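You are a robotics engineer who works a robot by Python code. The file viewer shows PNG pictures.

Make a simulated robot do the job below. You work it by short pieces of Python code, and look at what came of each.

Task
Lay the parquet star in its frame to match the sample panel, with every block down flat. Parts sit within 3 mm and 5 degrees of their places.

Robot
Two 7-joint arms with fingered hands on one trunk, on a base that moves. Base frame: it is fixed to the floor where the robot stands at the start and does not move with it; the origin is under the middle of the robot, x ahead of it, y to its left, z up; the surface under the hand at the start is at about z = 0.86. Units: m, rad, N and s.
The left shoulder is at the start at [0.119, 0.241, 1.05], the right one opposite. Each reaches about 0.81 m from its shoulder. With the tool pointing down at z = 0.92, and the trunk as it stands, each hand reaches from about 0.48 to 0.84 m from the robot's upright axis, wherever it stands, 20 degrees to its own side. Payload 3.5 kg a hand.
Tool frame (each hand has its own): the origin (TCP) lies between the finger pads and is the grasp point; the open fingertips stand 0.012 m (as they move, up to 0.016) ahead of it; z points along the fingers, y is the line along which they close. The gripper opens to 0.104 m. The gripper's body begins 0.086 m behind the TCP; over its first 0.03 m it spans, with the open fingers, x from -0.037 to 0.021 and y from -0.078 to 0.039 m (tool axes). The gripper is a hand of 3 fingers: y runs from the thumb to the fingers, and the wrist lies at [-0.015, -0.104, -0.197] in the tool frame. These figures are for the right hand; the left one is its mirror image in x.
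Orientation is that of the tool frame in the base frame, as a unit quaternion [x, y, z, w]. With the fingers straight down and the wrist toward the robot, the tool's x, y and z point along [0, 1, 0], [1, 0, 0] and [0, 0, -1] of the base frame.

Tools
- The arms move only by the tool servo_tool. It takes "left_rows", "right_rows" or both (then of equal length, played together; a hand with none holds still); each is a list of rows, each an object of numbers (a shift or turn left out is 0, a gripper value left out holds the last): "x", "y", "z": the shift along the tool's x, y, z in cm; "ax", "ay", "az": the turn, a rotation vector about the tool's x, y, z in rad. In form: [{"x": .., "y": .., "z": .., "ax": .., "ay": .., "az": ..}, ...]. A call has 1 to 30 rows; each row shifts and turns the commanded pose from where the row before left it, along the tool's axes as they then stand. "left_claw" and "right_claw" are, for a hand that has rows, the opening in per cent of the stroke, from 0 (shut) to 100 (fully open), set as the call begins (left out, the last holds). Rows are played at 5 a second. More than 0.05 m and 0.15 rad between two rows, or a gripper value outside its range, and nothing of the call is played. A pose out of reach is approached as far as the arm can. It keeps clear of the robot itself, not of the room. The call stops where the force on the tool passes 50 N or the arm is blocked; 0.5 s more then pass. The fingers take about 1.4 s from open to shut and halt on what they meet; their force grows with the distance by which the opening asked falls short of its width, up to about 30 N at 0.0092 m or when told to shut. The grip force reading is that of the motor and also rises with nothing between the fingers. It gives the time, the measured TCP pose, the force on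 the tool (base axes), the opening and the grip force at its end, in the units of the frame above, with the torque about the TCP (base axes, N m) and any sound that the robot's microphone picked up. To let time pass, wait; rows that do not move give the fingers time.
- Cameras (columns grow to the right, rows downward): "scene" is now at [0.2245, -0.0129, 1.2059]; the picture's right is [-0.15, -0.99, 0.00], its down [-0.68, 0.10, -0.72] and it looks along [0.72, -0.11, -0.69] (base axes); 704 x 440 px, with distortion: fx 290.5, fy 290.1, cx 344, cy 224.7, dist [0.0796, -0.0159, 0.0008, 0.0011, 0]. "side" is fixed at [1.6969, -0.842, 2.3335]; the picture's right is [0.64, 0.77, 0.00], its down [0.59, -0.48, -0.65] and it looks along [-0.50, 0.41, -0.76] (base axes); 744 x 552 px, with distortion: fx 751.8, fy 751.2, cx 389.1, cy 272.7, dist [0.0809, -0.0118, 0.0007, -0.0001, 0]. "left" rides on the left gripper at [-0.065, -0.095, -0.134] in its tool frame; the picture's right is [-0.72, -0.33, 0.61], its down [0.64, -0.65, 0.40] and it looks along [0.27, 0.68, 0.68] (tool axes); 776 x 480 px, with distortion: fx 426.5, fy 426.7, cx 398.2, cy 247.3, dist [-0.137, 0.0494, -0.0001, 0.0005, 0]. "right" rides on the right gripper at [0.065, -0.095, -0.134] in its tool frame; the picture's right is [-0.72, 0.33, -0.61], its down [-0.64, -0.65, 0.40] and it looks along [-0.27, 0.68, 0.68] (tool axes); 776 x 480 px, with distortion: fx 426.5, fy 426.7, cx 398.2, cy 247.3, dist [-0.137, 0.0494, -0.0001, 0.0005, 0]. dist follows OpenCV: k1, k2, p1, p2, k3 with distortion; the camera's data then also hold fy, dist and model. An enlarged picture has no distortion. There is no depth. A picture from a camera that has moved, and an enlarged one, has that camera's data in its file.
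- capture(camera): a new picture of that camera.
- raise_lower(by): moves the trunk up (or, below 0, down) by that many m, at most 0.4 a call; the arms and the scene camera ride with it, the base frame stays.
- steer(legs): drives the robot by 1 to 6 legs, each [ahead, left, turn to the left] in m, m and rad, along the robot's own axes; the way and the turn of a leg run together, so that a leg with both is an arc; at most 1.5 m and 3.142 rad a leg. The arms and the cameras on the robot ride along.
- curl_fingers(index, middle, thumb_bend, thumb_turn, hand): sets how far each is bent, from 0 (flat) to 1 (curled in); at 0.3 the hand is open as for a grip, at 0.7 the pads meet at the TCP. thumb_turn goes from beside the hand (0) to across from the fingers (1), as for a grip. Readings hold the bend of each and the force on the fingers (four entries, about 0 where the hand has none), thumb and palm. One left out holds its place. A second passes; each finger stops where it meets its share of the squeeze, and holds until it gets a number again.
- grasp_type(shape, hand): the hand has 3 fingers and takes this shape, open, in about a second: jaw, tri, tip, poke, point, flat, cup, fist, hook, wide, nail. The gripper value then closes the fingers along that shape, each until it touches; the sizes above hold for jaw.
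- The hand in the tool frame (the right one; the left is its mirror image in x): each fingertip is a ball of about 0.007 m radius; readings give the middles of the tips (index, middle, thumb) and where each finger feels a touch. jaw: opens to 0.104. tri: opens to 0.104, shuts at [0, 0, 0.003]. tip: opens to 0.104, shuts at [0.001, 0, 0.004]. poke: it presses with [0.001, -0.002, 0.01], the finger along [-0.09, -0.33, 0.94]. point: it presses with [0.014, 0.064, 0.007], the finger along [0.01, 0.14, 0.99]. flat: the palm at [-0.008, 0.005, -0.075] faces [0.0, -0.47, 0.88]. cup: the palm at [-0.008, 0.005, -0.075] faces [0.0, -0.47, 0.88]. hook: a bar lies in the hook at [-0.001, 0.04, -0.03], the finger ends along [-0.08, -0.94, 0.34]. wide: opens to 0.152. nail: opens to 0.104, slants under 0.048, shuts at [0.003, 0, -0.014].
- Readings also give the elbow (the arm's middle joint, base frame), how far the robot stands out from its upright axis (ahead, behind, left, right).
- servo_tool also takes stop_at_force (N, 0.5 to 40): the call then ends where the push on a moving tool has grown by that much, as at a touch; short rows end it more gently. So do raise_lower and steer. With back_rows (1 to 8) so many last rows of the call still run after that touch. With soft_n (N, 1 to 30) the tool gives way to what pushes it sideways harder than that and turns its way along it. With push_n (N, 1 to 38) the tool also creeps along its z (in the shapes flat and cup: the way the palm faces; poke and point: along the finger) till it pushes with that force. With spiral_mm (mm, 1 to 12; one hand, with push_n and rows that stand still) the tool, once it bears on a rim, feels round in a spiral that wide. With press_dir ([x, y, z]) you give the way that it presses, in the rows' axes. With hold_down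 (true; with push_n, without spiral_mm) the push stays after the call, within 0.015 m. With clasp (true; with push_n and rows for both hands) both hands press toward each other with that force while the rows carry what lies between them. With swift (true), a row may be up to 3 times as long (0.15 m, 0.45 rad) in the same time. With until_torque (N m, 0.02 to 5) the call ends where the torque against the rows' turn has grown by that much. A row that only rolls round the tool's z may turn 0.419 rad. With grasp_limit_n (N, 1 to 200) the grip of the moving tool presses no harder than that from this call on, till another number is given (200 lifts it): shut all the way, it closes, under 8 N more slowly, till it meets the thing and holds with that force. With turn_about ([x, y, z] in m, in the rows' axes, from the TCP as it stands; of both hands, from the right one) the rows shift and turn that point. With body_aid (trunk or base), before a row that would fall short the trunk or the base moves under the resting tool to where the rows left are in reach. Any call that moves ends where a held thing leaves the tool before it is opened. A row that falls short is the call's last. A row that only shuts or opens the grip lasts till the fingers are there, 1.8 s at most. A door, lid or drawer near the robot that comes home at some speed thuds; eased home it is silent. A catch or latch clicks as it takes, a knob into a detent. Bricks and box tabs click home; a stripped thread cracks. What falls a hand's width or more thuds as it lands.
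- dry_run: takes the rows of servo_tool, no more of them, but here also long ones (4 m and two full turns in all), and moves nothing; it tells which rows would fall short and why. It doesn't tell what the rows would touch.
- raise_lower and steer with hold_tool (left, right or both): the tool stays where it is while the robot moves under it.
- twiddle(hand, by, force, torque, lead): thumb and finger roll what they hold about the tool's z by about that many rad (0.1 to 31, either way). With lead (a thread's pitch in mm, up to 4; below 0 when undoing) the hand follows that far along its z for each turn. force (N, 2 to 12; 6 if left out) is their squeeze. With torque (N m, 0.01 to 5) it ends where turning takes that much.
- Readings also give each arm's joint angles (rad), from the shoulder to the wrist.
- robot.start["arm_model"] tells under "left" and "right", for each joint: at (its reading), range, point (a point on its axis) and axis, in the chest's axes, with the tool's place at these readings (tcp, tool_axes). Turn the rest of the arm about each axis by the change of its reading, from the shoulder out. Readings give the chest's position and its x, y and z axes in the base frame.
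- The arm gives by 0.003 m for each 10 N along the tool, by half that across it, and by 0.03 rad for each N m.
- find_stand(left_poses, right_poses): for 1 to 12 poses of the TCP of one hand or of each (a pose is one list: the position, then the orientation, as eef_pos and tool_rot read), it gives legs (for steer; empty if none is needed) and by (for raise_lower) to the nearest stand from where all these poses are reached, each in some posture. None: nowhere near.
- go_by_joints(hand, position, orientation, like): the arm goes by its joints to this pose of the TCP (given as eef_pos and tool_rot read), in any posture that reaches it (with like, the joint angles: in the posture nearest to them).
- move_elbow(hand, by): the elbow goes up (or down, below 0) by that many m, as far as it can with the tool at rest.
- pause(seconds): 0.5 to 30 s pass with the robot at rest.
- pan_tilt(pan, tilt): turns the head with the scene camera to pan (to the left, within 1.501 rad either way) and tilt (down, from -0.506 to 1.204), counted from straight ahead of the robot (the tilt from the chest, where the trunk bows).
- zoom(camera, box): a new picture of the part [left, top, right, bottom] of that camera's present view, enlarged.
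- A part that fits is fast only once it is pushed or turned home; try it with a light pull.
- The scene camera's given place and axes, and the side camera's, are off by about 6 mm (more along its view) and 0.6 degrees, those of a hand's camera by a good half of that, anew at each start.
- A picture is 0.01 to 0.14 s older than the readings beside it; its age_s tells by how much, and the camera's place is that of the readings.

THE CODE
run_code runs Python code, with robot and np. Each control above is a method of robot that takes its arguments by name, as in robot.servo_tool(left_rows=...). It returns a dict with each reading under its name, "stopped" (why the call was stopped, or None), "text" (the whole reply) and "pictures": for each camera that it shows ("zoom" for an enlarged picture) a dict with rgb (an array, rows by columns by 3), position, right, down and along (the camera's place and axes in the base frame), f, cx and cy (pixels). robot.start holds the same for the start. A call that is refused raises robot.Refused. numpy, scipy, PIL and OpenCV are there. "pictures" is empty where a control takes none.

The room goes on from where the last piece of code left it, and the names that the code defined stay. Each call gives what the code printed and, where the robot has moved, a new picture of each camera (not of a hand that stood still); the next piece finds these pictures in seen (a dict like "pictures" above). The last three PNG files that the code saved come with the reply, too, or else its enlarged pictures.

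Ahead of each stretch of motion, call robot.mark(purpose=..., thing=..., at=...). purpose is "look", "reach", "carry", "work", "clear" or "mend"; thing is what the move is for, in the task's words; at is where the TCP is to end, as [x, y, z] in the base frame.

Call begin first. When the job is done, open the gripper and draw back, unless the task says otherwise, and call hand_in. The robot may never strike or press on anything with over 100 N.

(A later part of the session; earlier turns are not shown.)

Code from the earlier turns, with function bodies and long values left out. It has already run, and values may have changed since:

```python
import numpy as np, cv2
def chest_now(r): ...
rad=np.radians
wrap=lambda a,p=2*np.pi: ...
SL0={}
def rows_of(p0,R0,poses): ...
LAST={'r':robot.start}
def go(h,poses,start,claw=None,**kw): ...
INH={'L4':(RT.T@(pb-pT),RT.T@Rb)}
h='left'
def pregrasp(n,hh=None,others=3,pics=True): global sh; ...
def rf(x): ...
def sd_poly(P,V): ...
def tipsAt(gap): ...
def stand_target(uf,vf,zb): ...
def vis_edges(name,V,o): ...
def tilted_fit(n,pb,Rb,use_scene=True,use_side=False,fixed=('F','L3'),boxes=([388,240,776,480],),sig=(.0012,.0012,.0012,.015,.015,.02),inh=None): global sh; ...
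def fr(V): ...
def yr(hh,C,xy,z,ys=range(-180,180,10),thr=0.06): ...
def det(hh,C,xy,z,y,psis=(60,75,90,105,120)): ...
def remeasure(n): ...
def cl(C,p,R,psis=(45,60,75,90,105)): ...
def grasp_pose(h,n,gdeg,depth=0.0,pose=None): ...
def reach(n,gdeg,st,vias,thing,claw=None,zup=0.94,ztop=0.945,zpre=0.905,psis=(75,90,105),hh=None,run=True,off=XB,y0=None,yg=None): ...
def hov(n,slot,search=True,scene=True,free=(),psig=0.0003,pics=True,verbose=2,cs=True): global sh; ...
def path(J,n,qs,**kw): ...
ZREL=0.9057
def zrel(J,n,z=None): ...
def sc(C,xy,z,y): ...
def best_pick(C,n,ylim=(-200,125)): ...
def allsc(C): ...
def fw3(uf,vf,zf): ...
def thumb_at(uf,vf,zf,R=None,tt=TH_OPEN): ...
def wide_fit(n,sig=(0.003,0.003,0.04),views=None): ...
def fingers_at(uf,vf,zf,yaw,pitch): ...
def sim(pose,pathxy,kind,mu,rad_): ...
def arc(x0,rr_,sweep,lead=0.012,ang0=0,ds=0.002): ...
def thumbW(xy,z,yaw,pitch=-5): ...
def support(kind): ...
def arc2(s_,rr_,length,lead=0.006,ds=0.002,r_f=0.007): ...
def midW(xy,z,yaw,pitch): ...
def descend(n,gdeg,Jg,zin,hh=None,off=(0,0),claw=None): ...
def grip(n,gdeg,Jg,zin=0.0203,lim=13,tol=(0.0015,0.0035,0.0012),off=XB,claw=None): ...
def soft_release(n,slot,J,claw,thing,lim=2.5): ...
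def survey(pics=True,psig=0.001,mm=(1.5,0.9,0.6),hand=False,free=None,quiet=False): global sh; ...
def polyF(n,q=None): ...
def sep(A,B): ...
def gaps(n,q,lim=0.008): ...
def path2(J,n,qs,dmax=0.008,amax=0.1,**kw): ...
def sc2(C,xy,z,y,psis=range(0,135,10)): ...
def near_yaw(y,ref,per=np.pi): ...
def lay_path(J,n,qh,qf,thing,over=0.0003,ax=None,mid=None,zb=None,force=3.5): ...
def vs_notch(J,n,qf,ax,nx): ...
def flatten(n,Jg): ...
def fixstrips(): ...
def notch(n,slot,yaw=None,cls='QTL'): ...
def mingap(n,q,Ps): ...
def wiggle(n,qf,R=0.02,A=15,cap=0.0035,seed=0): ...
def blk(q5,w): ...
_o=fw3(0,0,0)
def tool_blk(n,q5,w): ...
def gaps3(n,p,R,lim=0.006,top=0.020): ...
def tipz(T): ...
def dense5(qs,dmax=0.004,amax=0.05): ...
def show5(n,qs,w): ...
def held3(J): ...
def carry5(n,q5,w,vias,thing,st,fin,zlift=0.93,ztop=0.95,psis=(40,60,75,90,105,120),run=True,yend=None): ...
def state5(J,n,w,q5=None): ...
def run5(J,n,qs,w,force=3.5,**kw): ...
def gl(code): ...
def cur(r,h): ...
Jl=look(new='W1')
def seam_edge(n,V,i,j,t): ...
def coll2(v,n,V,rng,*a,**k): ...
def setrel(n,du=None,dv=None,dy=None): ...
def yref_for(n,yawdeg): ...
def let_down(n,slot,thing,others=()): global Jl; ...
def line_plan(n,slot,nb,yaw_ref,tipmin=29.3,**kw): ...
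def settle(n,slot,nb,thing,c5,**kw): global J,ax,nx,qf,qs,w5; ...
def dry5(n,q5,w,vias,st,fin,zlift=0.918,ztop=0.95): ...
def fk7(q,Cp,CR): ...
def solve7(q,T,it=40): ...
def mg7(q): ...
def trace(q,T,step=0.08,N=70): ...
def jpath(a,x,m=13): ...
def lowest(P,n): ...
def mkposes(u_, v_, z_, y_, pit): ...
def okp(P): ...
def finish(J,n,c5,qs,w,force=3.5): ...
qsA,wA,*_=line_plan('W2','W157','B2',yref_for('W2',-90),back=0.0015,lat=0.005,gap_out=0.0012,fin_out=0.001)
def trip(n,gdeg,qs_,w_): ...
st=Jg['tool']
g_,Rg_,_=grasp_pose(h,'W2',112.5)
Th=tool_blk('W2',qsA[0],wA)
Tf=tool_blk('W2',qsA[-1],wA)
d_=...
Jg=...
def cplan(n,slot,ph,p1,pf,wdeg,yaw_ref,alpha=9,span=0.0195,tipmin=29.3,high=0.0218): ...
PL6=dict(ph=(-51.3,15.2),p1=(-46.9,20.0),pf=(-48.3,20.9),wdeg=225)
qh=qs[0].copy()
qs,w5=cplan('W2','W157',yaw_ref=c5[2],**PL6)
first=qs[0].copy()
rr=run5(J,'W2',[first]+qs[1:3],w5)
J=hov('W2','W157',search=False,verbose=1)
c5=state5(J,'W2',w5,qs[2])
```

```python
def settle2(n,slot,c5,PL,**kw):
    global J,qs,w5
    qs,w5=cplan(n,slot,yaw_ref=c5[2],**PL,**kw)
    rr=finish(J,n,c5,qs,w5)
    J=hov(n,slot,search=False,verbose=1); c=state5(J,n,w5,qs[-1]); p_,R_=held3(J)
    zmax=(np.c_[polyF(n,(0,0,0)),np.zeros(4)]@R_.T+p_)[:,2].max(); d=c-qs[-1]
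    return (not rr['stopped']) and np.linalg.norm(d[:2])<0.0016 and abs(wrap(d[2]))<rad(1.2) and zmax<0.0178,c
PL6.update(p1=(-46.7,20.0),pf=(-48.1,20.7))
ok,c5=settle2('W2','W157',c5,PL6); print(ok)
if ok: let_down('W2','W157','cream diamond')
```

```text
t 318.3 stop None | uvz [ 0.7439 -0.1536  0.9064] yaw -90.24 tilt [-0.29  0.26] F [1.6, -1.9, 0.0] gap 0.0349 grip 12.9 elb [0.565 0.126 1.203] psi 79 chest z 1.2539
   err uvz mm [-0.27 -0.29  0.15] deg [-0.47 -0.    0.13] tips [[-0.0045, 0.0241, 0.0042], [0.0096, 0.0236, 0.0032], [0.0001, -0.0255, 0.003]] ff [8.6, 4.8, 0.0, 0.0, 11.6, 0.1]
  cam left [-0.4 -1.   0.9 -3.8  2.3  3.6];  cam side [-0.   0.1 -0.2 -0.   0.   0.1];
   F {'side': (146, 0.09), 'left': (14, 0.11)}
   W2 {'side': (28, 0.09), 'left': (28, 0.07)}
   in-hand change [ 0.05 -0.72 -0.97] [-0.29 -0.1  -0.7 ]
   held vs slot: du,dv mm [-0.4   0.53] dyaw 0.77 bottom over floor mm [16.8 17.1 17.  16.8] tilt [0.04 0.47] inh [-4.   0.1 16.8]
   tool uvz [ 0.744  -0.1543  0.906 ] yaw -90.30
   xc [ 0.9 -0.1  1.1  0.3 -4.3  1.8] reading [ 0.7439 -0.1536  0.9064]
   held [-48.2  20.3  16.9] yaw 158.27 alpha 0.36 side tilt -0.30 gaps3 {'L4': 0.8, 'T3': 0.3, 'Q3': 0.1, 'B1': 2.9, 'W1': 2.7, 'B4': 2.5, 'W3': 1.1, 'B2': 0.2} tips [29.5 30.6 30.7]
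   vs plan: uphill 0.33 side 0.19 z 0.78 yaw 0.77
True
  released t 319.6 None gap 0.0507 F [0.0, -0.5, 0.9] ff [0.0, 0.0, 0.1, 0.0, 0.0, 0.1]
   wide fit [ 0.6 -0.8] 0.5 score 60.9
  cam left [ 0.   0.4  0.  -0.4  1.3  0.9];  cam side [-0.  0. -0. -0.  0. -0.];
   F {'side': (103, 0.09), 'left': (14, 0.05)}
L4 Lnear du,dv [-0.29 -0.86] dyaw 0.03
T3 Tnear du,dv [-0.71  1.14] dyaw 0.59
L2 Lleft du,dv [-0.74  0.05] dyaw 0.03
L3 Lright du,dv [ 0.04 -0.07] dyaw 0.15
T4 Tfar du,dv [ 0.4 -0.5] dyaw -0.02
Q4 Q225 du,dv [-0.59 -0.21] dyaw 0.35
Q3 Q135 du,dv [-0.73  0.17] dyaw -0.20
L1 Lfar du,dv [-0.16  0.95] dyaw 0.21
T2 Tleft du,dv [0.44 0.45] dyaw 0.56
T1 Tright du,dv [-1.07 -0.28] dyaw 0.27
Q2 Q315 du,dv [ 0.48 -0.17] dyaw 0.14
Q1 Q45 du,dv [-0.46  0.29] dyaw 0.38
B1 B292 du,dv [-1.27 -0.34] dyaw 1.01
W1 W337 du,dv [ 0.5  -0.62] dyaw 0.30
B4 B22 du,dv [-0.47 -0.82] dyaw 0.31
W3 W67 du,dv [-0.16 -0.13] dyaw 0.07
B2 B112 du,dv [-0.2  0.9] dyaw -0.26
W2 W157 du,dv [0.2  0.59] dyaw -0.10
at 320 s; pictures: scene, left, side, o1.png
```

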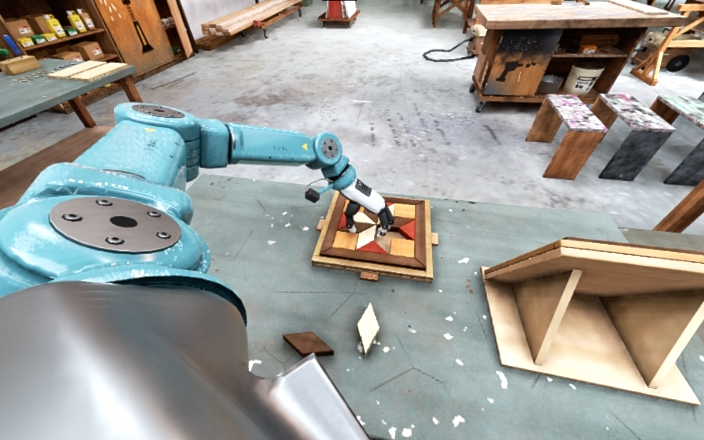

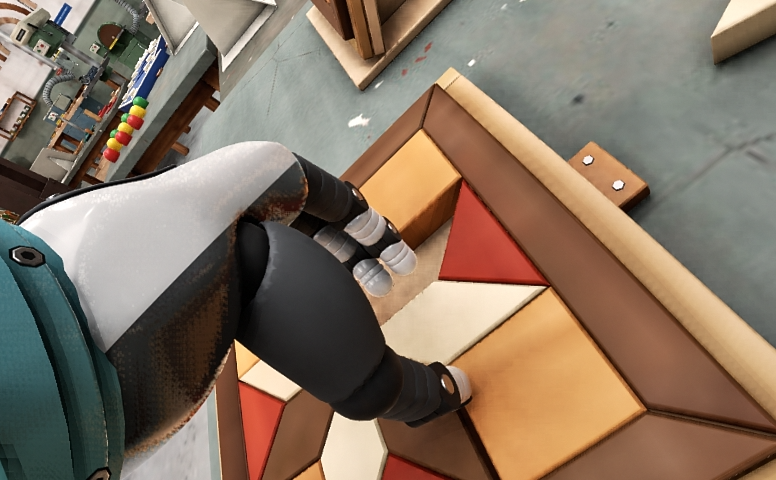

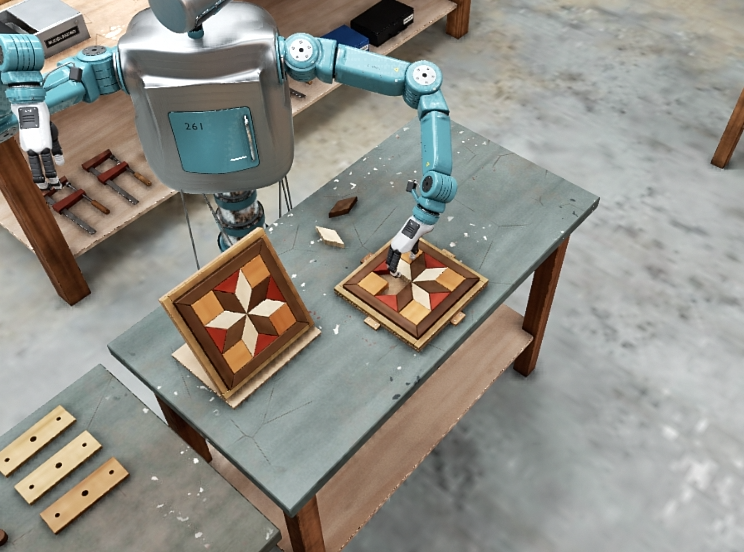

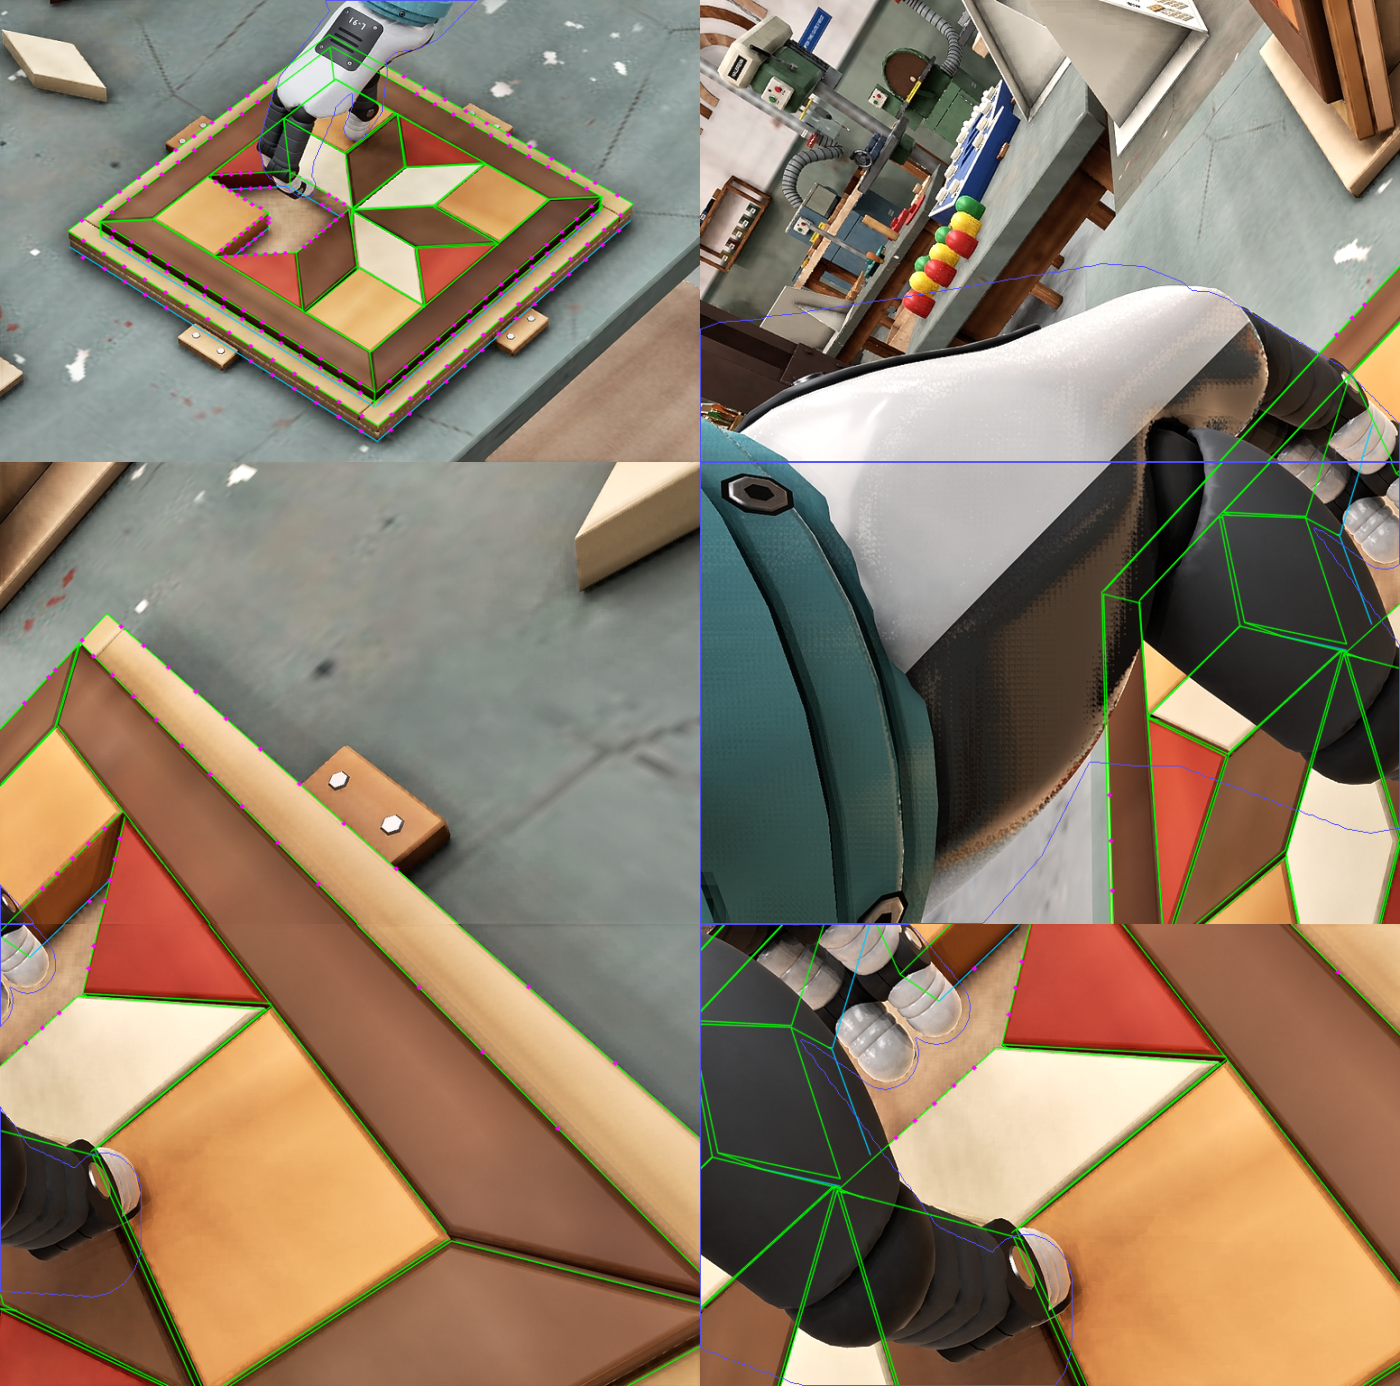

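```python
st=Jl['tool']
PL7=dict(ph=(-24.2,-48.3),p1=(-19.9,-46.9),pf=(-20.0,-48.6),wdeg=180)
tips_save=LAST['r']['left_fingertips']; LAST['r']['left_fingertips']=[[-0.006,0.0225,0.004],[0.011,0.0233,0.0043],[0,-0.026,0.003]]
qsB,wB=cplan('W4','W247',yaw_ref=yref_for('W4',-45),**PL7); show5('W4',qsB,wB)
LAST['r']['left_fingertips']=tips_save
d_=trip('W4',247.5,qsB,wB); print(d_)
if 'every row' in d_:
    rr=reach('W4',247.5,st,[(0.63,-0.17,0.95,-100)],'cream diamond',off=(0.0002,0),ztop=0.94,psis=(60,75,90,105,120))
    if rr: print(rr['left_joint angles']); Jg=pregrasp('W4')
```

```text
[-24.2 -48.3  26.7] [67.5  9. ] {} tips [41.  38.8 46.7]
  [-24.2 -48.3  22.7] [67.5  9. ] {'T1': 3.0, 'B1': 3.1, 'B4': 5.3, 'W3': 5.1, 'B2': 5.0, 'W2': 2.1} tips [37.  34.8 42.7]
  [-24.2 -48.3  18.7] [67.5  9. ] {'T1': 2.5, 'B1': 2.5, 'W1': 5.4, 'B4': 4.7, 'W3': 4.5, 'B2': 4.5, 'W2': 2.1} tips [33.  30.8 38.7]
  [-22.  -47.6  18.7] [67.5  9. ] {'T1': 1.5, 'B1': 0.3, 'W1': 3.3, 'B4': 2.5, 'W3': 2.3, 'B2': 2.5, 'W2': 1.4} tips [33.  30.8 38.7]
  [-19.9 -46.9  18.7] [67.5  9. ] {'T1': 0.5, 'B1': -1.8, 'W1': 1.1, 'B4': 0.4, 'W3': 0.5, 'B2': 1.4, 'W2': 0.7} tips [33.  30.8 38.7]
  [-19.9 -46.9  18. ] [67.5  6.8] {'L3': 4.5, 'Q4': 3.5, 'T1': 0.5, 'B1': -1.7, 'W1': 1.2, 'B4': 0.5, 'W3': 0.5, 'B2': 1.4, 'W2': 0.7} tips [32.7 30.9 37.2]
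  [-19.9 -46.9  17.2] [67.5  4.5] {'L3': 2.2, 'Q4': 1.1, 'T1': 0.6, 'B1': -1.6, 'W1': 1.3, 'B4': 0.5, 'W3': 0.5, 'B2': 1.4, 'W2': 0.7} tips [32.3 31.  35.7]
  [-19.9 -46.9  16.5] [67.5  2.2] {'L3': 2.2, 'Q4': 1.0, 'T1': 0.7, 'B1': -1.5, 'W1': 1.4, 'B4': 0.7, 'W3': 0.5, 'B2': 1.4, 'W2': 0.7} tips [31.9 31.1 34.1]
  [-19.9 -46.9  15.7] [67.5  0. ] {'L3': 2.2, 'Q4': 1.0, 'T1': 0.8, 'B1': -1.4, 'W1': 1.6, 'B4': 0.8, 'W3': 0.6, 'B2': 1.2, 'W2': 0.7} tips [31.5 31.2 32.5]
  [-19.9 -46.9  14.1] [67.5  0. ] {'L3': 2.2, 'Q4': 1.0, 'T1': 0.8, 'B1': -1.4, 'W1': 1.6, 'B4': 0.8, 'W3': 0.6, 'B2': 1.2, 'W2': 0.7} tips [29.9 29.6 30.9]
  [-20.  -48.6  14.1] [67.5  0. ] {'L3': 0.5, 'Q4': 0.9, 'T1': -0.3, 'B1': -1.3, 'W1': 1.7, 'B4': 0.9, 'W3': 1.0, 'B2': 2.4, 'W2': 2.4} tips [29.9 29.6 30.9]
every row is in reach
left fingertips at the last pose, as now bent (base frame): [[0.816, -0.123, 0.903], [0.826, -0.109, 0.903], [0.765, -0.079, 0.904]]
11 rows; hand-sample 0.186; reach 0.289..0.470 margin [-0.56 -0.41  0.21  0.21  0.21] arm clear [0.262 0.262 0.211 0.155 0.103]
   grip yaw -111.0
t 322.2 stop None | uvz [ 0.5114 -0.188   0.9041] yaw -111.17 tilt [ 0.08 -0.01] F [0.0, -0.6, -0.2] gap 0.0508 grip 0.0 elb [0.539 0.16  1.22 ] psi 76 chest z 1.2539
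   err uvz mm [ 0.4  -1.81 -0.93] deg [ 0.08 -0.01 -0.18] tips [[-0.0058, 0.033, 0.0046], [0.0114, 0.0333, 0.0044], [0.0004, -0.0343, 0.0032]] ff [0.1, 0.1, 0.0, 0.0, 0.0, 0.1]
[0.906, 1.489, -1.389, 2.258, -1.616, 0.597, 2.529]
  cam left [-1.1  0.2 -2.2 -3.6  3.7 -0.8];
   W4 {'left': (25, 0.17)}
   W4 coarse [-0.7  1.1 -3.9 -1.1  1.   0.6] moved [-0.04 -0.04] 0.02 tool [ 0.5123 -0.1861  0.9056] cam [ 0.5114 -0.188   0.9041] eef [ 0.5117 -0.186   0.905 ]
at 322 s; pictures: scene, left, side, o1.png
```

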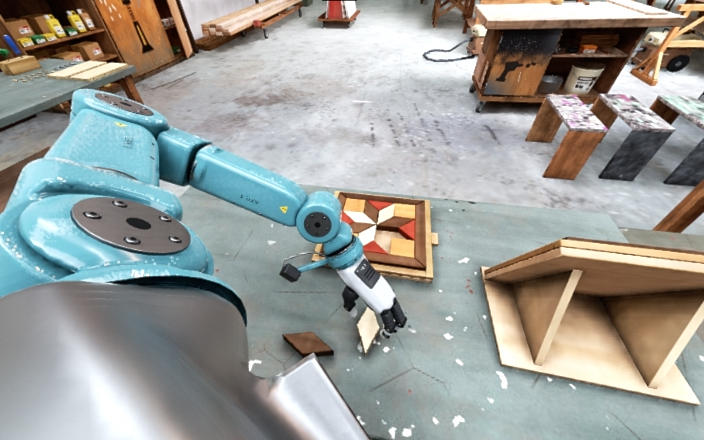

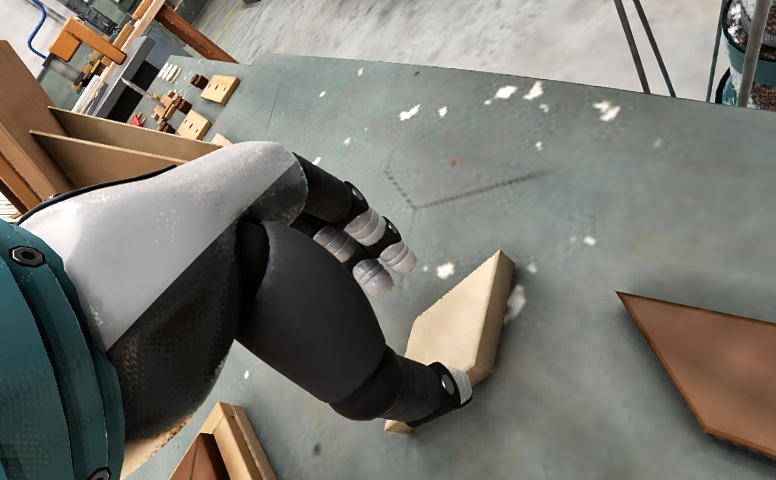

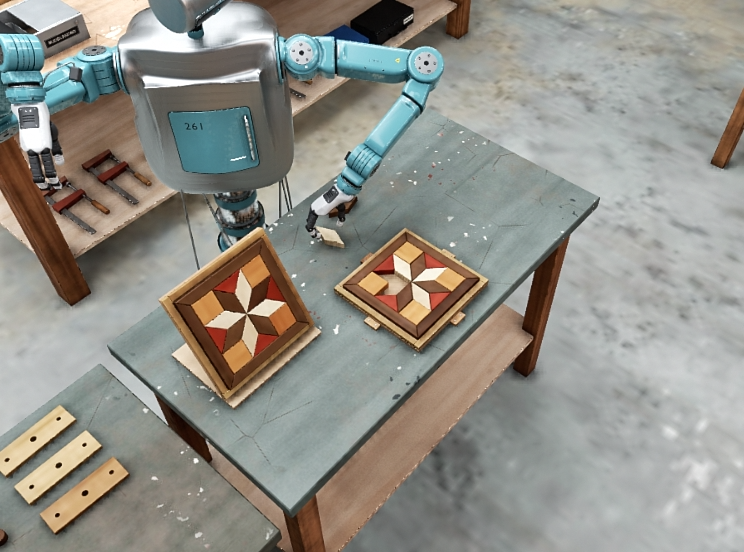

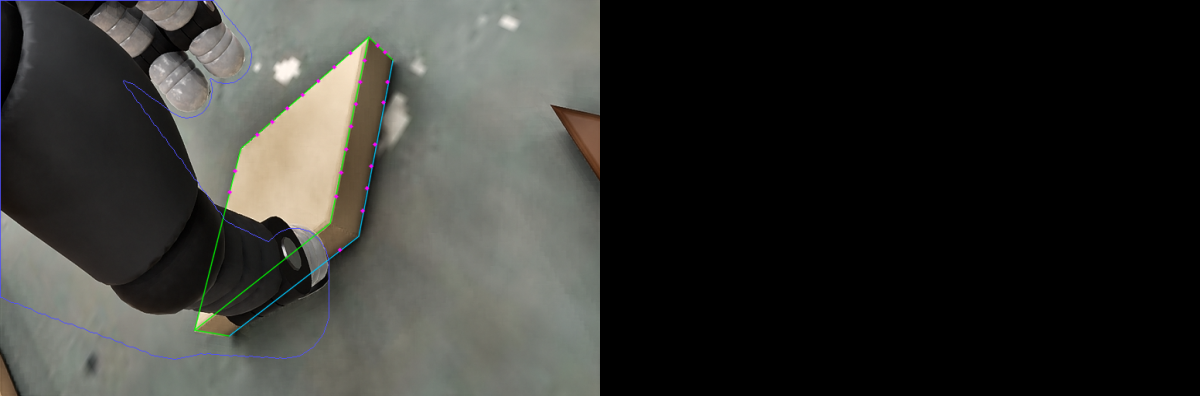

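```python
gp,Jr,Jg=grip('W4',247.5,Jg,zin=0.0203,lim=13,off=(0.0002,0),tol=(0.0012,0.0035,0.0012))
if Jg:
    flatten('W4',Jg)
    Js=survey(mm=(1.5,0.9,0.6),free=['W2','B1','T1','T3','Q4'],psig=0.0007,pics=False)
```

```text
t 323.5 stop None | uvz [ 0.5098 -0.1881  0.8807] yaw -111.06 tilt [-0.18  0.28] F [0.4, -0.7, -0.2] gap 0.0508 grip 0.0 elb [0.545 0.152 1.206] psi 74 chest z 1.2539
   err uvz mm [-1.07 -1.86  0.1 ] deg [-0.24 -0.23 -0.1 ] tips [[-0.0058, 0.033, 0.0046], [0.0114, 0.0333, 0.0044], [0.0004, -0.0343, 0.0032]] ff [0.0, 0.0, 0.1, 0.1, 0.1, 0.0]
   at grip: off in tool xyz mm [ 0.96  0.29 -1.32] yaw 0.02
   corrected [-0.48  0.37 -0.18]
  closed t 325.4 gap 0.0347 grip 13.1 ff [7.9, 3.9, 0.0, 0.1, 11.9, 0.1] F [0.0, -0.3, 0.6] 
   tips [[-0.0056, 0.0237, 0.0039], [0.0109, 0.0244, 0.0037], [-0.0005, -0.0249, 0.0033]] touch [[-0.0064, 0.0184, 0.0038], [0.0102, 0.0188, 0.0045], [0.0001, -0.0201, 0.0027]]
   coarse [0.2 5.  0.2] [-0.6  0.5  0.2] score 15.3
   in hand [ 6.2  2.4 20.7] before 20.5 block z -1.8 tilt [-0.17  0.65]
  cam scene [-0.4  0.4  0.9  0.1 -0.6 -1.4];  cam side [-0.1  0.1 -0.1 -0.   0.   0.1];
   F {'scene': (78, 0.13), 'side': (219, 0.08)}
L4 Lnear du,dv [-0.29 -0.86] dyaw 0.03
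T3 Tnear du,dv [-0.61  1.05] dyaw 0.47
L2 Lleft du,dv [-0.74  0.05] dyaw 0.03
L3 Lright du,dv [ 0.04 -0.07] dyaw 0.15
T4 Tfar du,dv [ 0.4 -0.5] dyaw -0.02
Q4 Q225 du,dv [-0.56 -0.09] dyaw 0.40
Q3 Q135 du,dv [-0.73  0.17] dyaw -0.20
L1 Lfar du,dv [-0.16  0.95] dyaw 0.21
T2 Tleft du,dv [0.44 0.45] dyaw 0.56
T1 Tright du,dv [-1.07 -0.27] dyaw 0.29
Q2 Q315 du,dv [ 0.48 -0.17] dyaw 0.14
Q1 Q45 du,dv [-0.46  0.29] dyaw 0.38
B1 B292 du,dv [-1.28 -0.34] dyaw 1.09
W1 W337 du,dv [ 0.5  -0.62] dyaw 0.30
B4 B22 du,dv [-0.47 -0.82] dyaw 0.31
W3 W67 du,dv [-0.16 -0.13] dyaw 0.07
B2 B112 du,dv [-0.2  0.9] dyaw -0.26
W2 W157 du,dv [ 0.19 -0.08] dyaw 0.24
at 325 s; pictures: scene, left, side, o2.png
```

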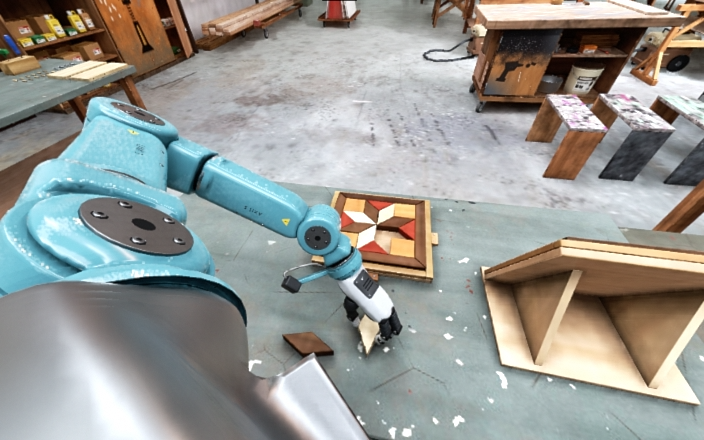

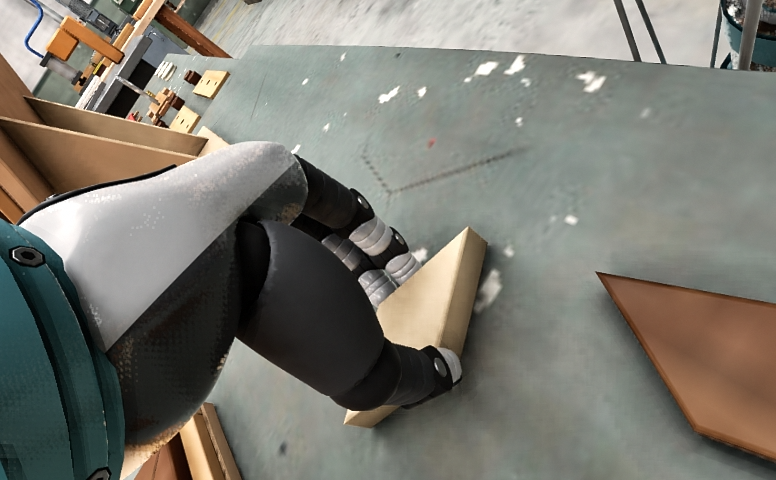

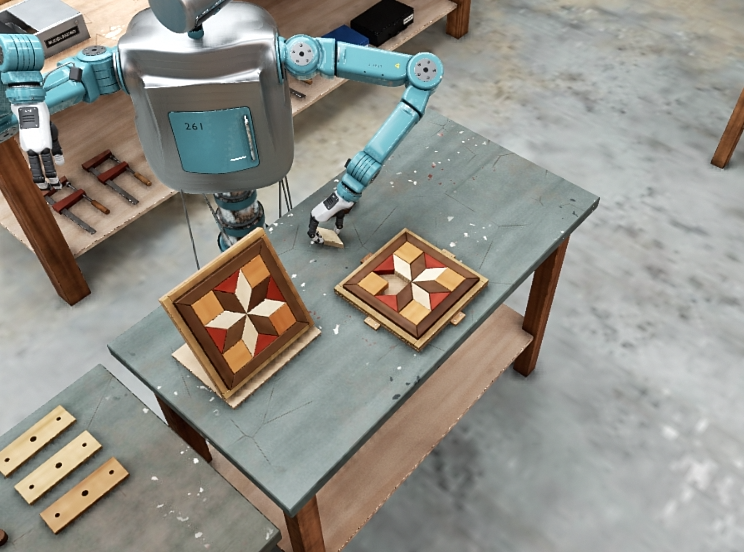

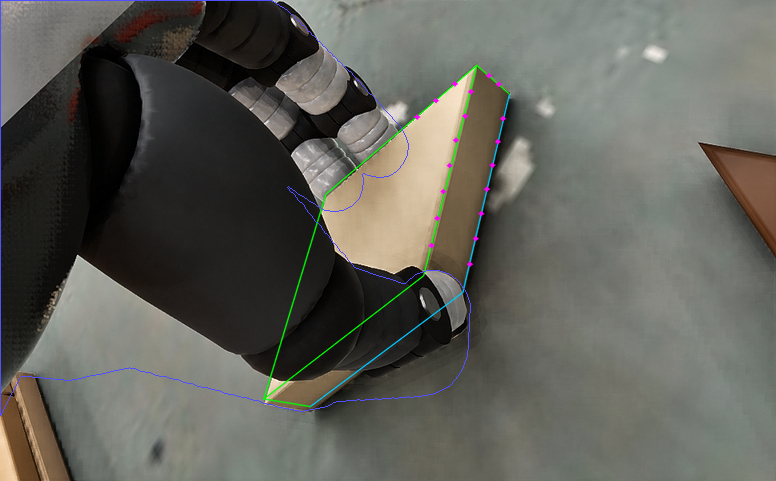

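```python
INH['W4']=(np.array([0.0058,0.0008,0.0192]),INH['W4'][1])
PL7=dict(ph=(-24.4,-48.8),p1=(-19.8,-47.0),pf=(-19.9,-48.6),wdeg=180)
qs,w5=cplan('W4','W247',yaw_ref=yref_for('W4',-45),**PL7)
qh=qs[0].copy(); qh[3]+=0.004
rr=carry5('W4',qh,w5,[(0.63,-0.205,0.955,-80)],'cream diamond',Jg['tool'],qs[-1])
if rr:
    print(rr['left_joint angles']); J=hov('W4','W247',verbose=1,pics=False); J=hov('W4','W247',search=False,verbose=1); c5=state5(J,'W4',w5,qh)
```

```text
14 rows; hand-sample 0.154; reach 0.294..0.449 margin [-0.56 -0.48  0.17  0.23  0.23  0.23] arm clear [0.252 0.252 0.252 0.2   0.147 0.097]
t 331.1 stop None | uvz [ 0.7613 -0.2255  0.9235] yaw -45.07 tilt [ 6.08 -6.29] F [0.5, 0.6, -0.4] gap 0.0342 grip 12.7 elb [ 0.506 -0.012  1.023] psi 158 chest z 1.2548
   err uvz mm [-1.01  1.57  0.77] deg [-0.19  0.08  0.1 ] tips [[-0.0064, 0.023, 0.004], [0.0109, 0.0244, 0.0037], [-0.0006, -0.0248, 0.0028]] ff [7.9, 4.3, 0.0, 0.0, 12.3, 0.0]
[0.492, 0.49, 0.176, 1.576, -2.522, 1.541, 3.004]
   coarse [-1.   0.5  0.3] [-0.4  0.5 -1. ] score 14.4
  cam left [ 0.9  0.9  0.2  2.2 -6.5 -6.4];  cam scene [-0.1  0.6  1.4  0.2 -0.9 -1.1];  cam side [-0.1  0.  -0.1 -0.   0.   0. ];
   F {'side': (157, 0.09), 'left': (22, 0.11), 'scene': (21, 0.13)}
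   W4 {'side': (38, 0.16), 'left': (34, 0.17), 'scene': (25, 0.2)}
   in-hand change [ 0.56 -0.33 -0.23] [-0.61  0.    0.18]
   held vs slot: du,dv mm [-5.41  0.47] dyaw 1.55 bottom over floor mm [27.8 33.6 34.3 28.5] tilt [7.72 0.9 ] inh [ 5.6  1.  19.2]
   tool uvz [ 0.7614 -0.2251  0.9231] yaw -44.71
   xc [0.4 0.9 0.9 4.1 1.3 1.6] reading [ 0.7613 -0.2255  0.9235]
  cam left [ 0.9  1.   0.2  2.6 -6.4 -6.4];  cam scene [-0.1  0.6  1.4  0.3 -1.  -1. ];  cam side [-0.1  0.  -0.1 -0.   0.   0. ];
   F {'side': (157, 0.09), 'left': (22, 0.12), 'scene': (21, 0.13)}
   W4 {'side': (38, 0.2), 'left': (34, 0.16), 'scene': (25, 0.19)}
   in-hand change [-0.01  0.   -0.02] [-0.17  0.09 -0.05]
   held vs slot: du,dv mm [-5.38  0.47] dyaw 1.58 bottom over floor mm [27.8 33.5 34.3 28.6] tilt [7.54 0.98] inh [ 5.5  1.  19.2]
   tool uvz [ 0.7615 -0.2251  0.9231] yaw -44.72
   xc [ 2.1  0.8  1.2  3.9 -5.1  0.8] reading [ 0.7613 -0.2255  0.9235]
   held [-25.2 -47.3  31. ] yaw 69.08 alpha 7.56 side tilt -0.98 gaps3 {} tips [45.2 43.5 50.5]
   vs plan: uphill 0.78 side -1.47 z 0.29 yaw 1.58
at 331 s; pictures: scene, left, side, o1.png
```

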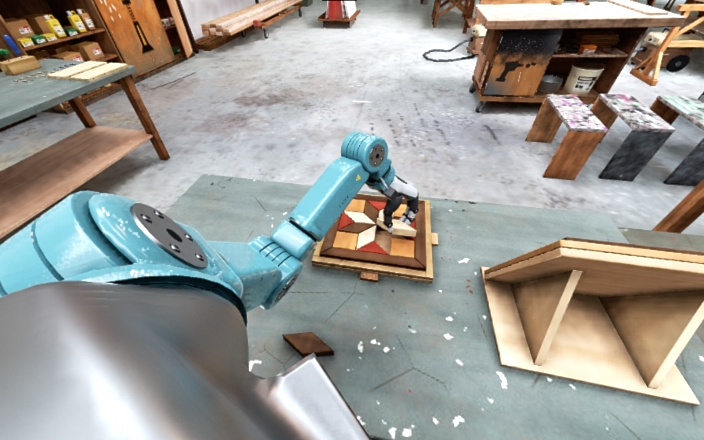

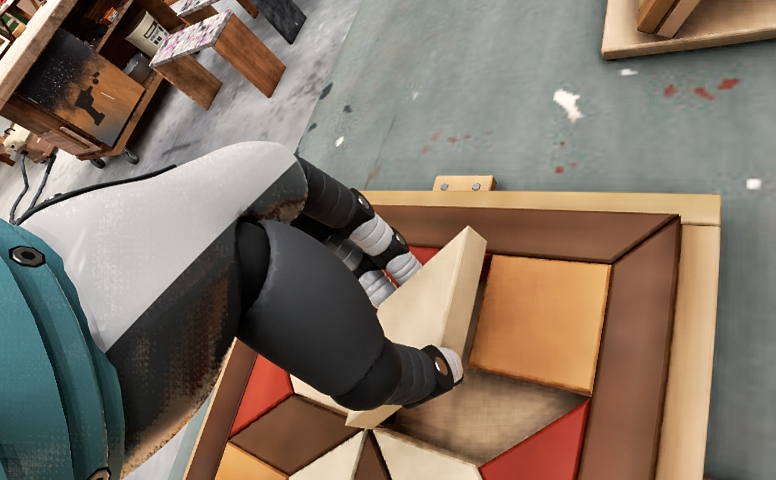

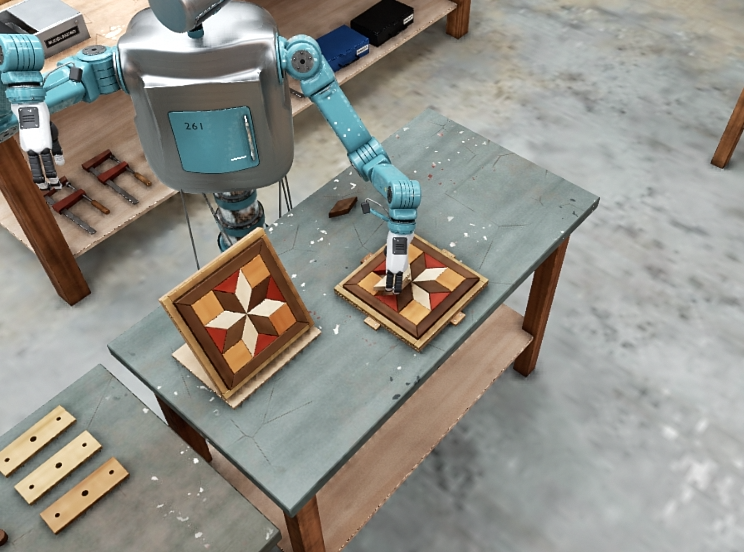

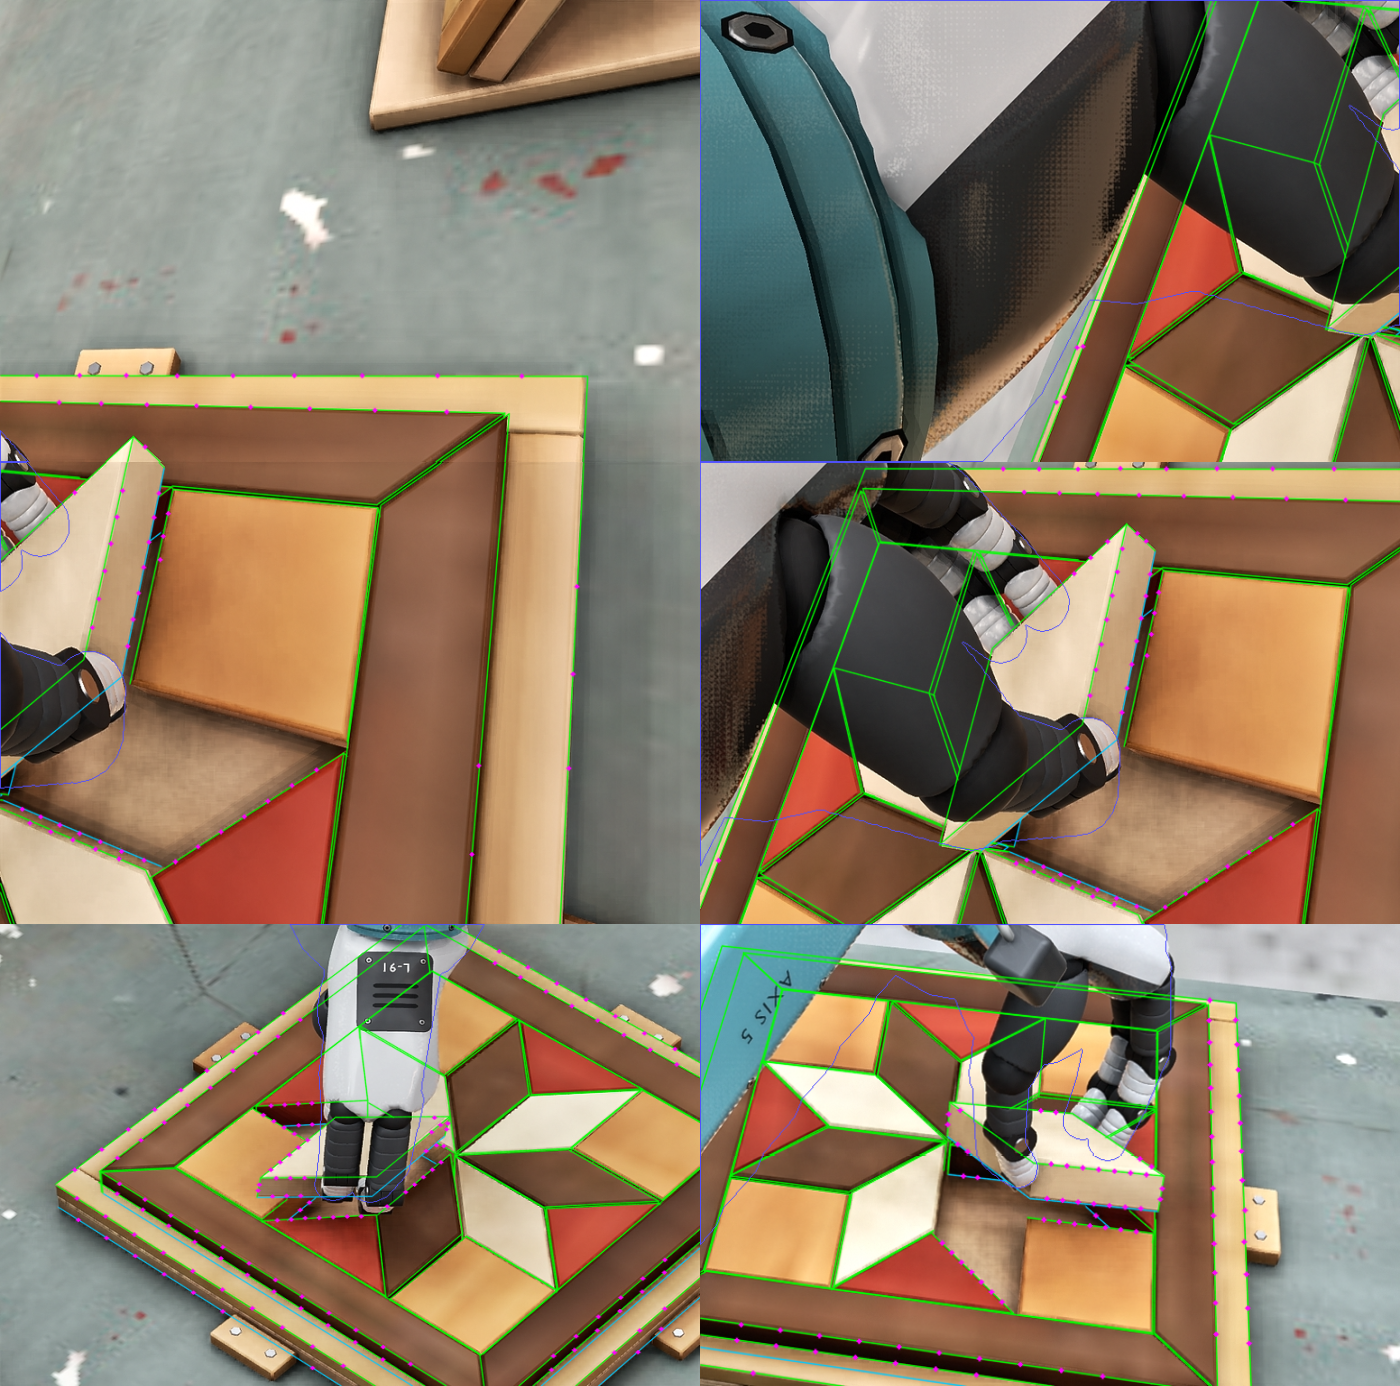

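```python
qs,w5=cplan('W4','W247',yaw_ref=c5[2],**PL7); show5('W4',qs,w5)
P_=[tool_blk('W4',q,w5) for q in dense5(qs,dmax=0.005,amax=0.06)]
print(robot.dry_run(left_rows=rows_of(*J['tool'],P_))['text'][:300])
Cc=chest_now(LAST['r']); x0=np.array(LAST['r']['left_joint angles'])
for T_ in (P_[0],P_[3],P_[-1]):
    x=solve7(x0,T_); tr=trace(x,T_,N=12)
    print('--'); 
    for y in tr[::3]: print(y.round(2),'Ez %.3f mg %.2f'%(fk7(y,*Cc)[3][2],mg7(y).min()))
```

```text
[-24.4 -48.8  26.7] [67.5  9. ] {} tips [40.4 38.5 46.9]
  [-24.4 -48.8  22.7] [67.5  9. ] {'T1': 2.8, 'B1': 3.3, 'B4': 5.5, 'W3': 5.3, 'B2': 5.5, 'W2': 2.2} tips [36.4 34.5 42.9]
  [-24.4 -48.8  18.7] [67.5  9. ] {'T1': 2.3, 'B1': 2.6, 'W1': 5.6, 'B4': 4.9, 'W3': 4.7, 'B2': 5.0, 'W2': 2.2} tips [32.4 30.5 38.9]
  [-22.1 -47.9  18.7] [67.5  9. ] {'T1': 1.3, 'B1': 0.3, 'W1': 3.3, 'B4': 2.6, 'W3': 2.4, 'B2': 2.7, 'W2': 1.3} tips [32.4 30.5 38.9]
  [-19.8 -47.   18.7] [67.5  9. ] {'T1': 0.3, 'B1': -2.0, 'W1': 1.0, 'B4': 0.3, 'W3': 0.6, 'B2': 1.5, 'W2': 0.4} tips [32.4 30.5 38.9]
  [-19.8 -47.   18. ] [67.5  6.8] {'L3': 4.4, 'Q4': 3.5, 'T1': 0.4, 'B1': -1.9, 'W1': 1.1, 'B4': 0.4, 'W3': 0.6, 'B2': 1.5, 'W2': 0.4} tips [32.  30.6 37.4]
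  [-19.8 -47.   17.2] [67.5  4.5] {'L3': 2.1, 'Q4': 1.1, 'T1': 0.5, 'B1': -1.8, 'W1': 1.2, 'B4': 0.4, 'W3': 0.6, 'B2': 1.5, 'W2': 0.4} tips [31.5 30.7 35.8]
  [-19.8 -47.   16.5] [67.5  2.2] {'L3': 2.1, 'Q4': 1.1, 'T1': 0.5, 'B1': -1.7, 'W1': 1.3, 'B4': 0.6, 'W3': 0.6, 'B2': 1.5, 'W2': 0.4} tips [31.1 30.7 34.2]
  [-19.8 -47.   15.7] [67.5  0. ] {'L3': 2.1, 'Q4': 1.1, 'T1': 0.6, 'B1': -1.5, 'W1': 1.5, 'B4': 0.7, 'W3': 0.5, 'B2': 1.4, 'W2': 0.4} tips [30.6 30.8 32.6]
  [-19.8 -47.   14.7] [67.5  0. ] {'L3': 2.1, 'Q4': 1.1, 'T1': 0.6, 'B1': -1.5, 'W1': 1.5, 'B4': 0.7, 'W3': 0.5, 'B2': 1.4, 'W2': 0.4} tips [29.6 29.8 31.6]
  [-19.9 -48.6  14.7] [67.5  0. ] {'L3': 0.5, 'Q4': 1.0, 'T1': -0.4, 'B1': -1.4, 'W1': 1.6, 'B4': 0.8, 'W3': 1.1, 'B2': 2.4, 'W2': 2.0} tips [29.6 29.8 31.6]
every row is in reach
left fingertips at the last pose, as now bent (base frame): [[0.807, -0.116, 0.901], [0.818, -0.103, 0.901], [0.771, -0.084, 0.903]]
--
[ 0.5   0.57  0.08  1.54 -2.43  1.49  3.05] Ez 1.033 mg -0.05
[ 0.52  0.45  0.2   1.54 -2.55  1.57  2.95] Ez 1.021 mg 0.05
[ 0.55  0.34  0.32  1.54 -2.67  1.63  2.84] Ez 1.013 mg 0.16
[ 0.6   0.24  0.43  1.54 -2.8   1.68  2.73] Ez 1.011 mg 0.06
--
[ 0.5   0.57  0.08  1.5  -2.43  1.47  3.03] Ez 1.033 mg -0.03
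[ 0.52  0.45  0.2   1.5  -2.55  1.54  2.93] Ez 1.021 mg 0.07
[ 0.56  0.34  0.32  1.5  -2.67  1.6   2.82] Ez 1.014 mg 0.18
[ 0.6   0.24  0.44  1.5  -2.8   1.65  2.71] Ez 1.012 mg 0.06
--
[ 0.53  0.12  0.5   1.65 -2.91  1.56  2.6 ] Ez 0.993 mg -0.05
[ 0.47  0.23  0.39  1.65 -2.8   1.52  2.73] Ez 0.992 mg 0.06
[ 0.43  0.35  0.28  1.65 -2.69  1.47  2.85] Ez 0.997 mg 0.15
[ 0.4   0.47  0.16  1.65 -2.59  1.4   2.97] Ez 1.007 mg 0.03
at 331 s; pictures: scene, side
```

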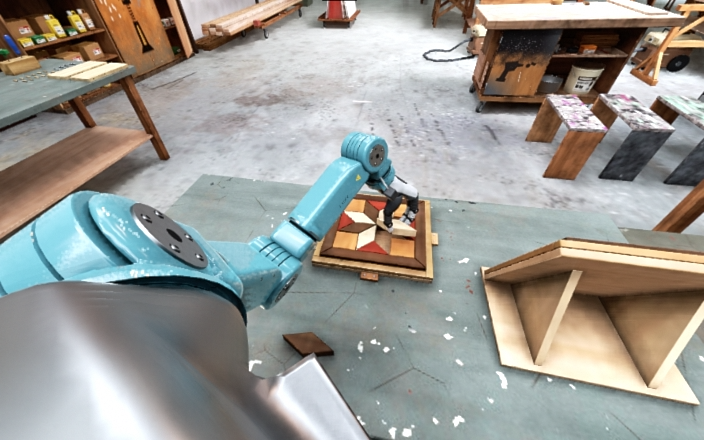

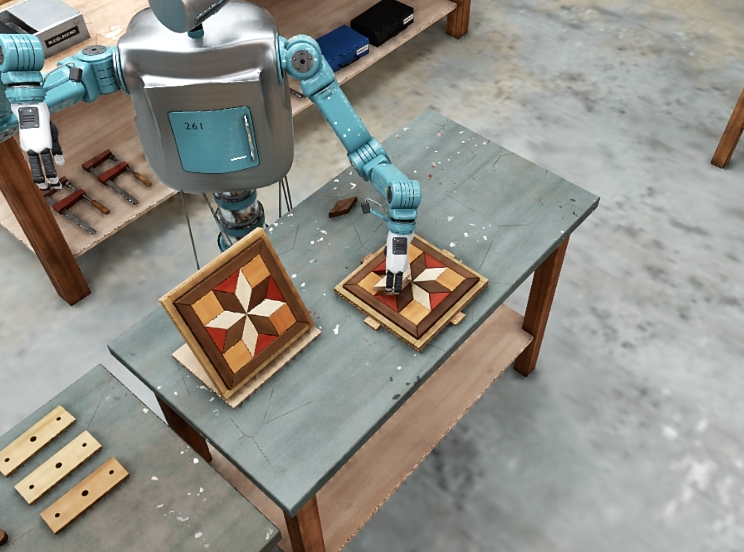

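```python
q0_=qs[0].copy(); q0_[3]-=0.001
rr=go(h,[tool_blk('W4',c5*0.4+q0_*0.6,w5),tool_blk('W4',q0_,w5)],J['tool'],stop_at_force=3.5); print(rr['left_joint angles'])
J=hov('W4','W247',search=False,verbose=1,pics=False); c5=state5(J,'W4',w5,q0_)
if np.linalg.norm((c5-q0_)[:2])<0.0015 and abs(c5[2]-q0_[2])<rad(0.8):
    qs,w5=cplan('W4','W247',yaw_ref=c5[2],**PL7)
    rr=go(h,[tool_blk('W4',q,w5) for q in dense5([q0_]+qs[1:3],dmax=0.004)[1:]],J['tool'],stop_at_force=3.5); print(rr['left_joint angles'])
    setrel('B1',0.2,-0.4,0.2)
    J=hov('W4','W247',search=False,verbose=1); c5=state5(J,'W4',w5,qs[2]); print('flat gaps',gaps('W4',c5[:3],0.005))
```

```text
t 332.0 stop None | uvz [ 0.7621 -0.2266  0.917 ] yaw -46.30 tilt [ 7.74 -6.44] F [0.2, 0.5, -0.1] gap 0.0342 grip 13.2 elb [ 0.507 -0.014  1.023] psi 158 chest z 1.2549
   err uvz mm [-0.57  0.18 -0.73] deg [ 0.58  0.2  -0.13] tips [[-0.0064, 0.023, 0.004], [0.0109, 0.0244, 0.0037], [-0.0006, -0.0248, 0.0028]] ff [8.0, 4.3, 0.0, 0.0, 12.4, 0.0]
[0.518, 0.492, 0.157, 1.529, -2.515, 1.546, 2.979]
  cam left [-1.   1.2  0.   8.7  3.5 -6.8];  cam scene [-0.2  0.   1.1 -0.6 -0.8 -1.2];  cam side [-0.1 -0.  -0.  -0.   0.   0.1];
   F {'side': (161, 0.09), 'left': (13, 0.21), 'scene': (25, 0.14)}
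   W4 {'side': (39, 0.17), 'left': (34, 0.15), 'scene': (20, 0.24)}
   in-hand change [-0.02 -0.31 -0.44] [-0.03  0.55 -0.29]
   held vs slot: du,dv mm [-5.05 -1.02] dyaw 0.33 bottom over floor mm [22.9 28.6 28.2 22.5] tilt [ 8.81 -0.35] inh [ 5.5  0.7 18.8]
   tool uvz [ 0.7625 -0.227   0.9171] yaw -46.38
   xc [ 1.7 -0.6  0.6  2.8 -2.9  4.5] reading [ 0.7621 -0.2266  0.917 ]
   held [-24.8 -48.8  25.5] yaw 67.83 alpha 8.84 side tilt 0.35 gaps3 {} tips [38.7 36.7 45.3]
   vs plan: uphill 0.45 side 0.02 z -0.21 yaw 0.33
t 333.2 stop None | uvz [ 0.7671 -0.2253  0.9102] yaw -46.44 tilt [ 7.98 -6.91] F [-0.6, -0.9, -1.1] gap 0.0342 grip 12.9 elb [ 0.512 -0.018  1.027] psi 158 chest z 1.2549
   err uvz mm [-0.45 -0.3  -0.12] deg [0.82 0.32 0.01] tips [[-0.0064, 0.023, 0.004], [0.0109, 0.0244, 0.0037], [-0.0006, -0.0248, 0.0028]] ff [8.0, 4.3, 0.0, 0.0, 12.3, 0.0]
[0.529, 0.496, 0.157, 1.48, -2.508, 1.524, 2.957]
  cam left [-1.2  2.3  0.5 10.2 -0.5 -9. ];  cam scene [ 0.2  0.1  1.  -0.5 -1.4 -0.5];  cam side [-0.  -0.  -0.  -0.   0.   0.1];
   F {'side': (165, 0.09), 'left': (12, 0.14), 'scene': (25, 0.14)}
   W4 {'side': (35, 0.11), 'left': (34, 0.06), 'scene': (21, 0.44)}
   in-hand change [-0.1   0.41  0.19] [-0.43 -0.    0.19]
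   held vs slot: du,dv mm [0.93 0.6 ] dyaw 0.26 bottom over floor mm [14.9 21.  21.3 15.1] tilt [8.83 0.25] inh [ 5.4  1.1 19. ]
   tool uvz [ 0.7684 -0.2249  0.9099] yaw -46.36
   xc [-0.9  0.8  1.2  4.7  2.1  1.7] reading [ 0.7671 -0.2253  0.9102]
   held [-18.9 -47.2  18.1] yaw 67.76 alpha 8.86 side tilt -0.25 gaps3 {'T1': -0.5, 'B1': -0.8, 'W1': 0.0, 'B4': -0.6, 'W3': 0.8, 'B2': 2.0, 'W2': 1.0} tips [31.5 29.4 38.1]
   vs plan: uphill -0.93 side 0.21 z -0.67 yaw 0.26
flat gaps {'L3': 1.8, 'Q4': 2.2, 'T1': -0.1, 'B1': -0.1, 'W1': 0.8, 'B4': 0.0, 'W3': 0.6, 'B2': 2.0, 'W2': 1.0}
at 333 s; pictures: scene, left, side, o1.png
```

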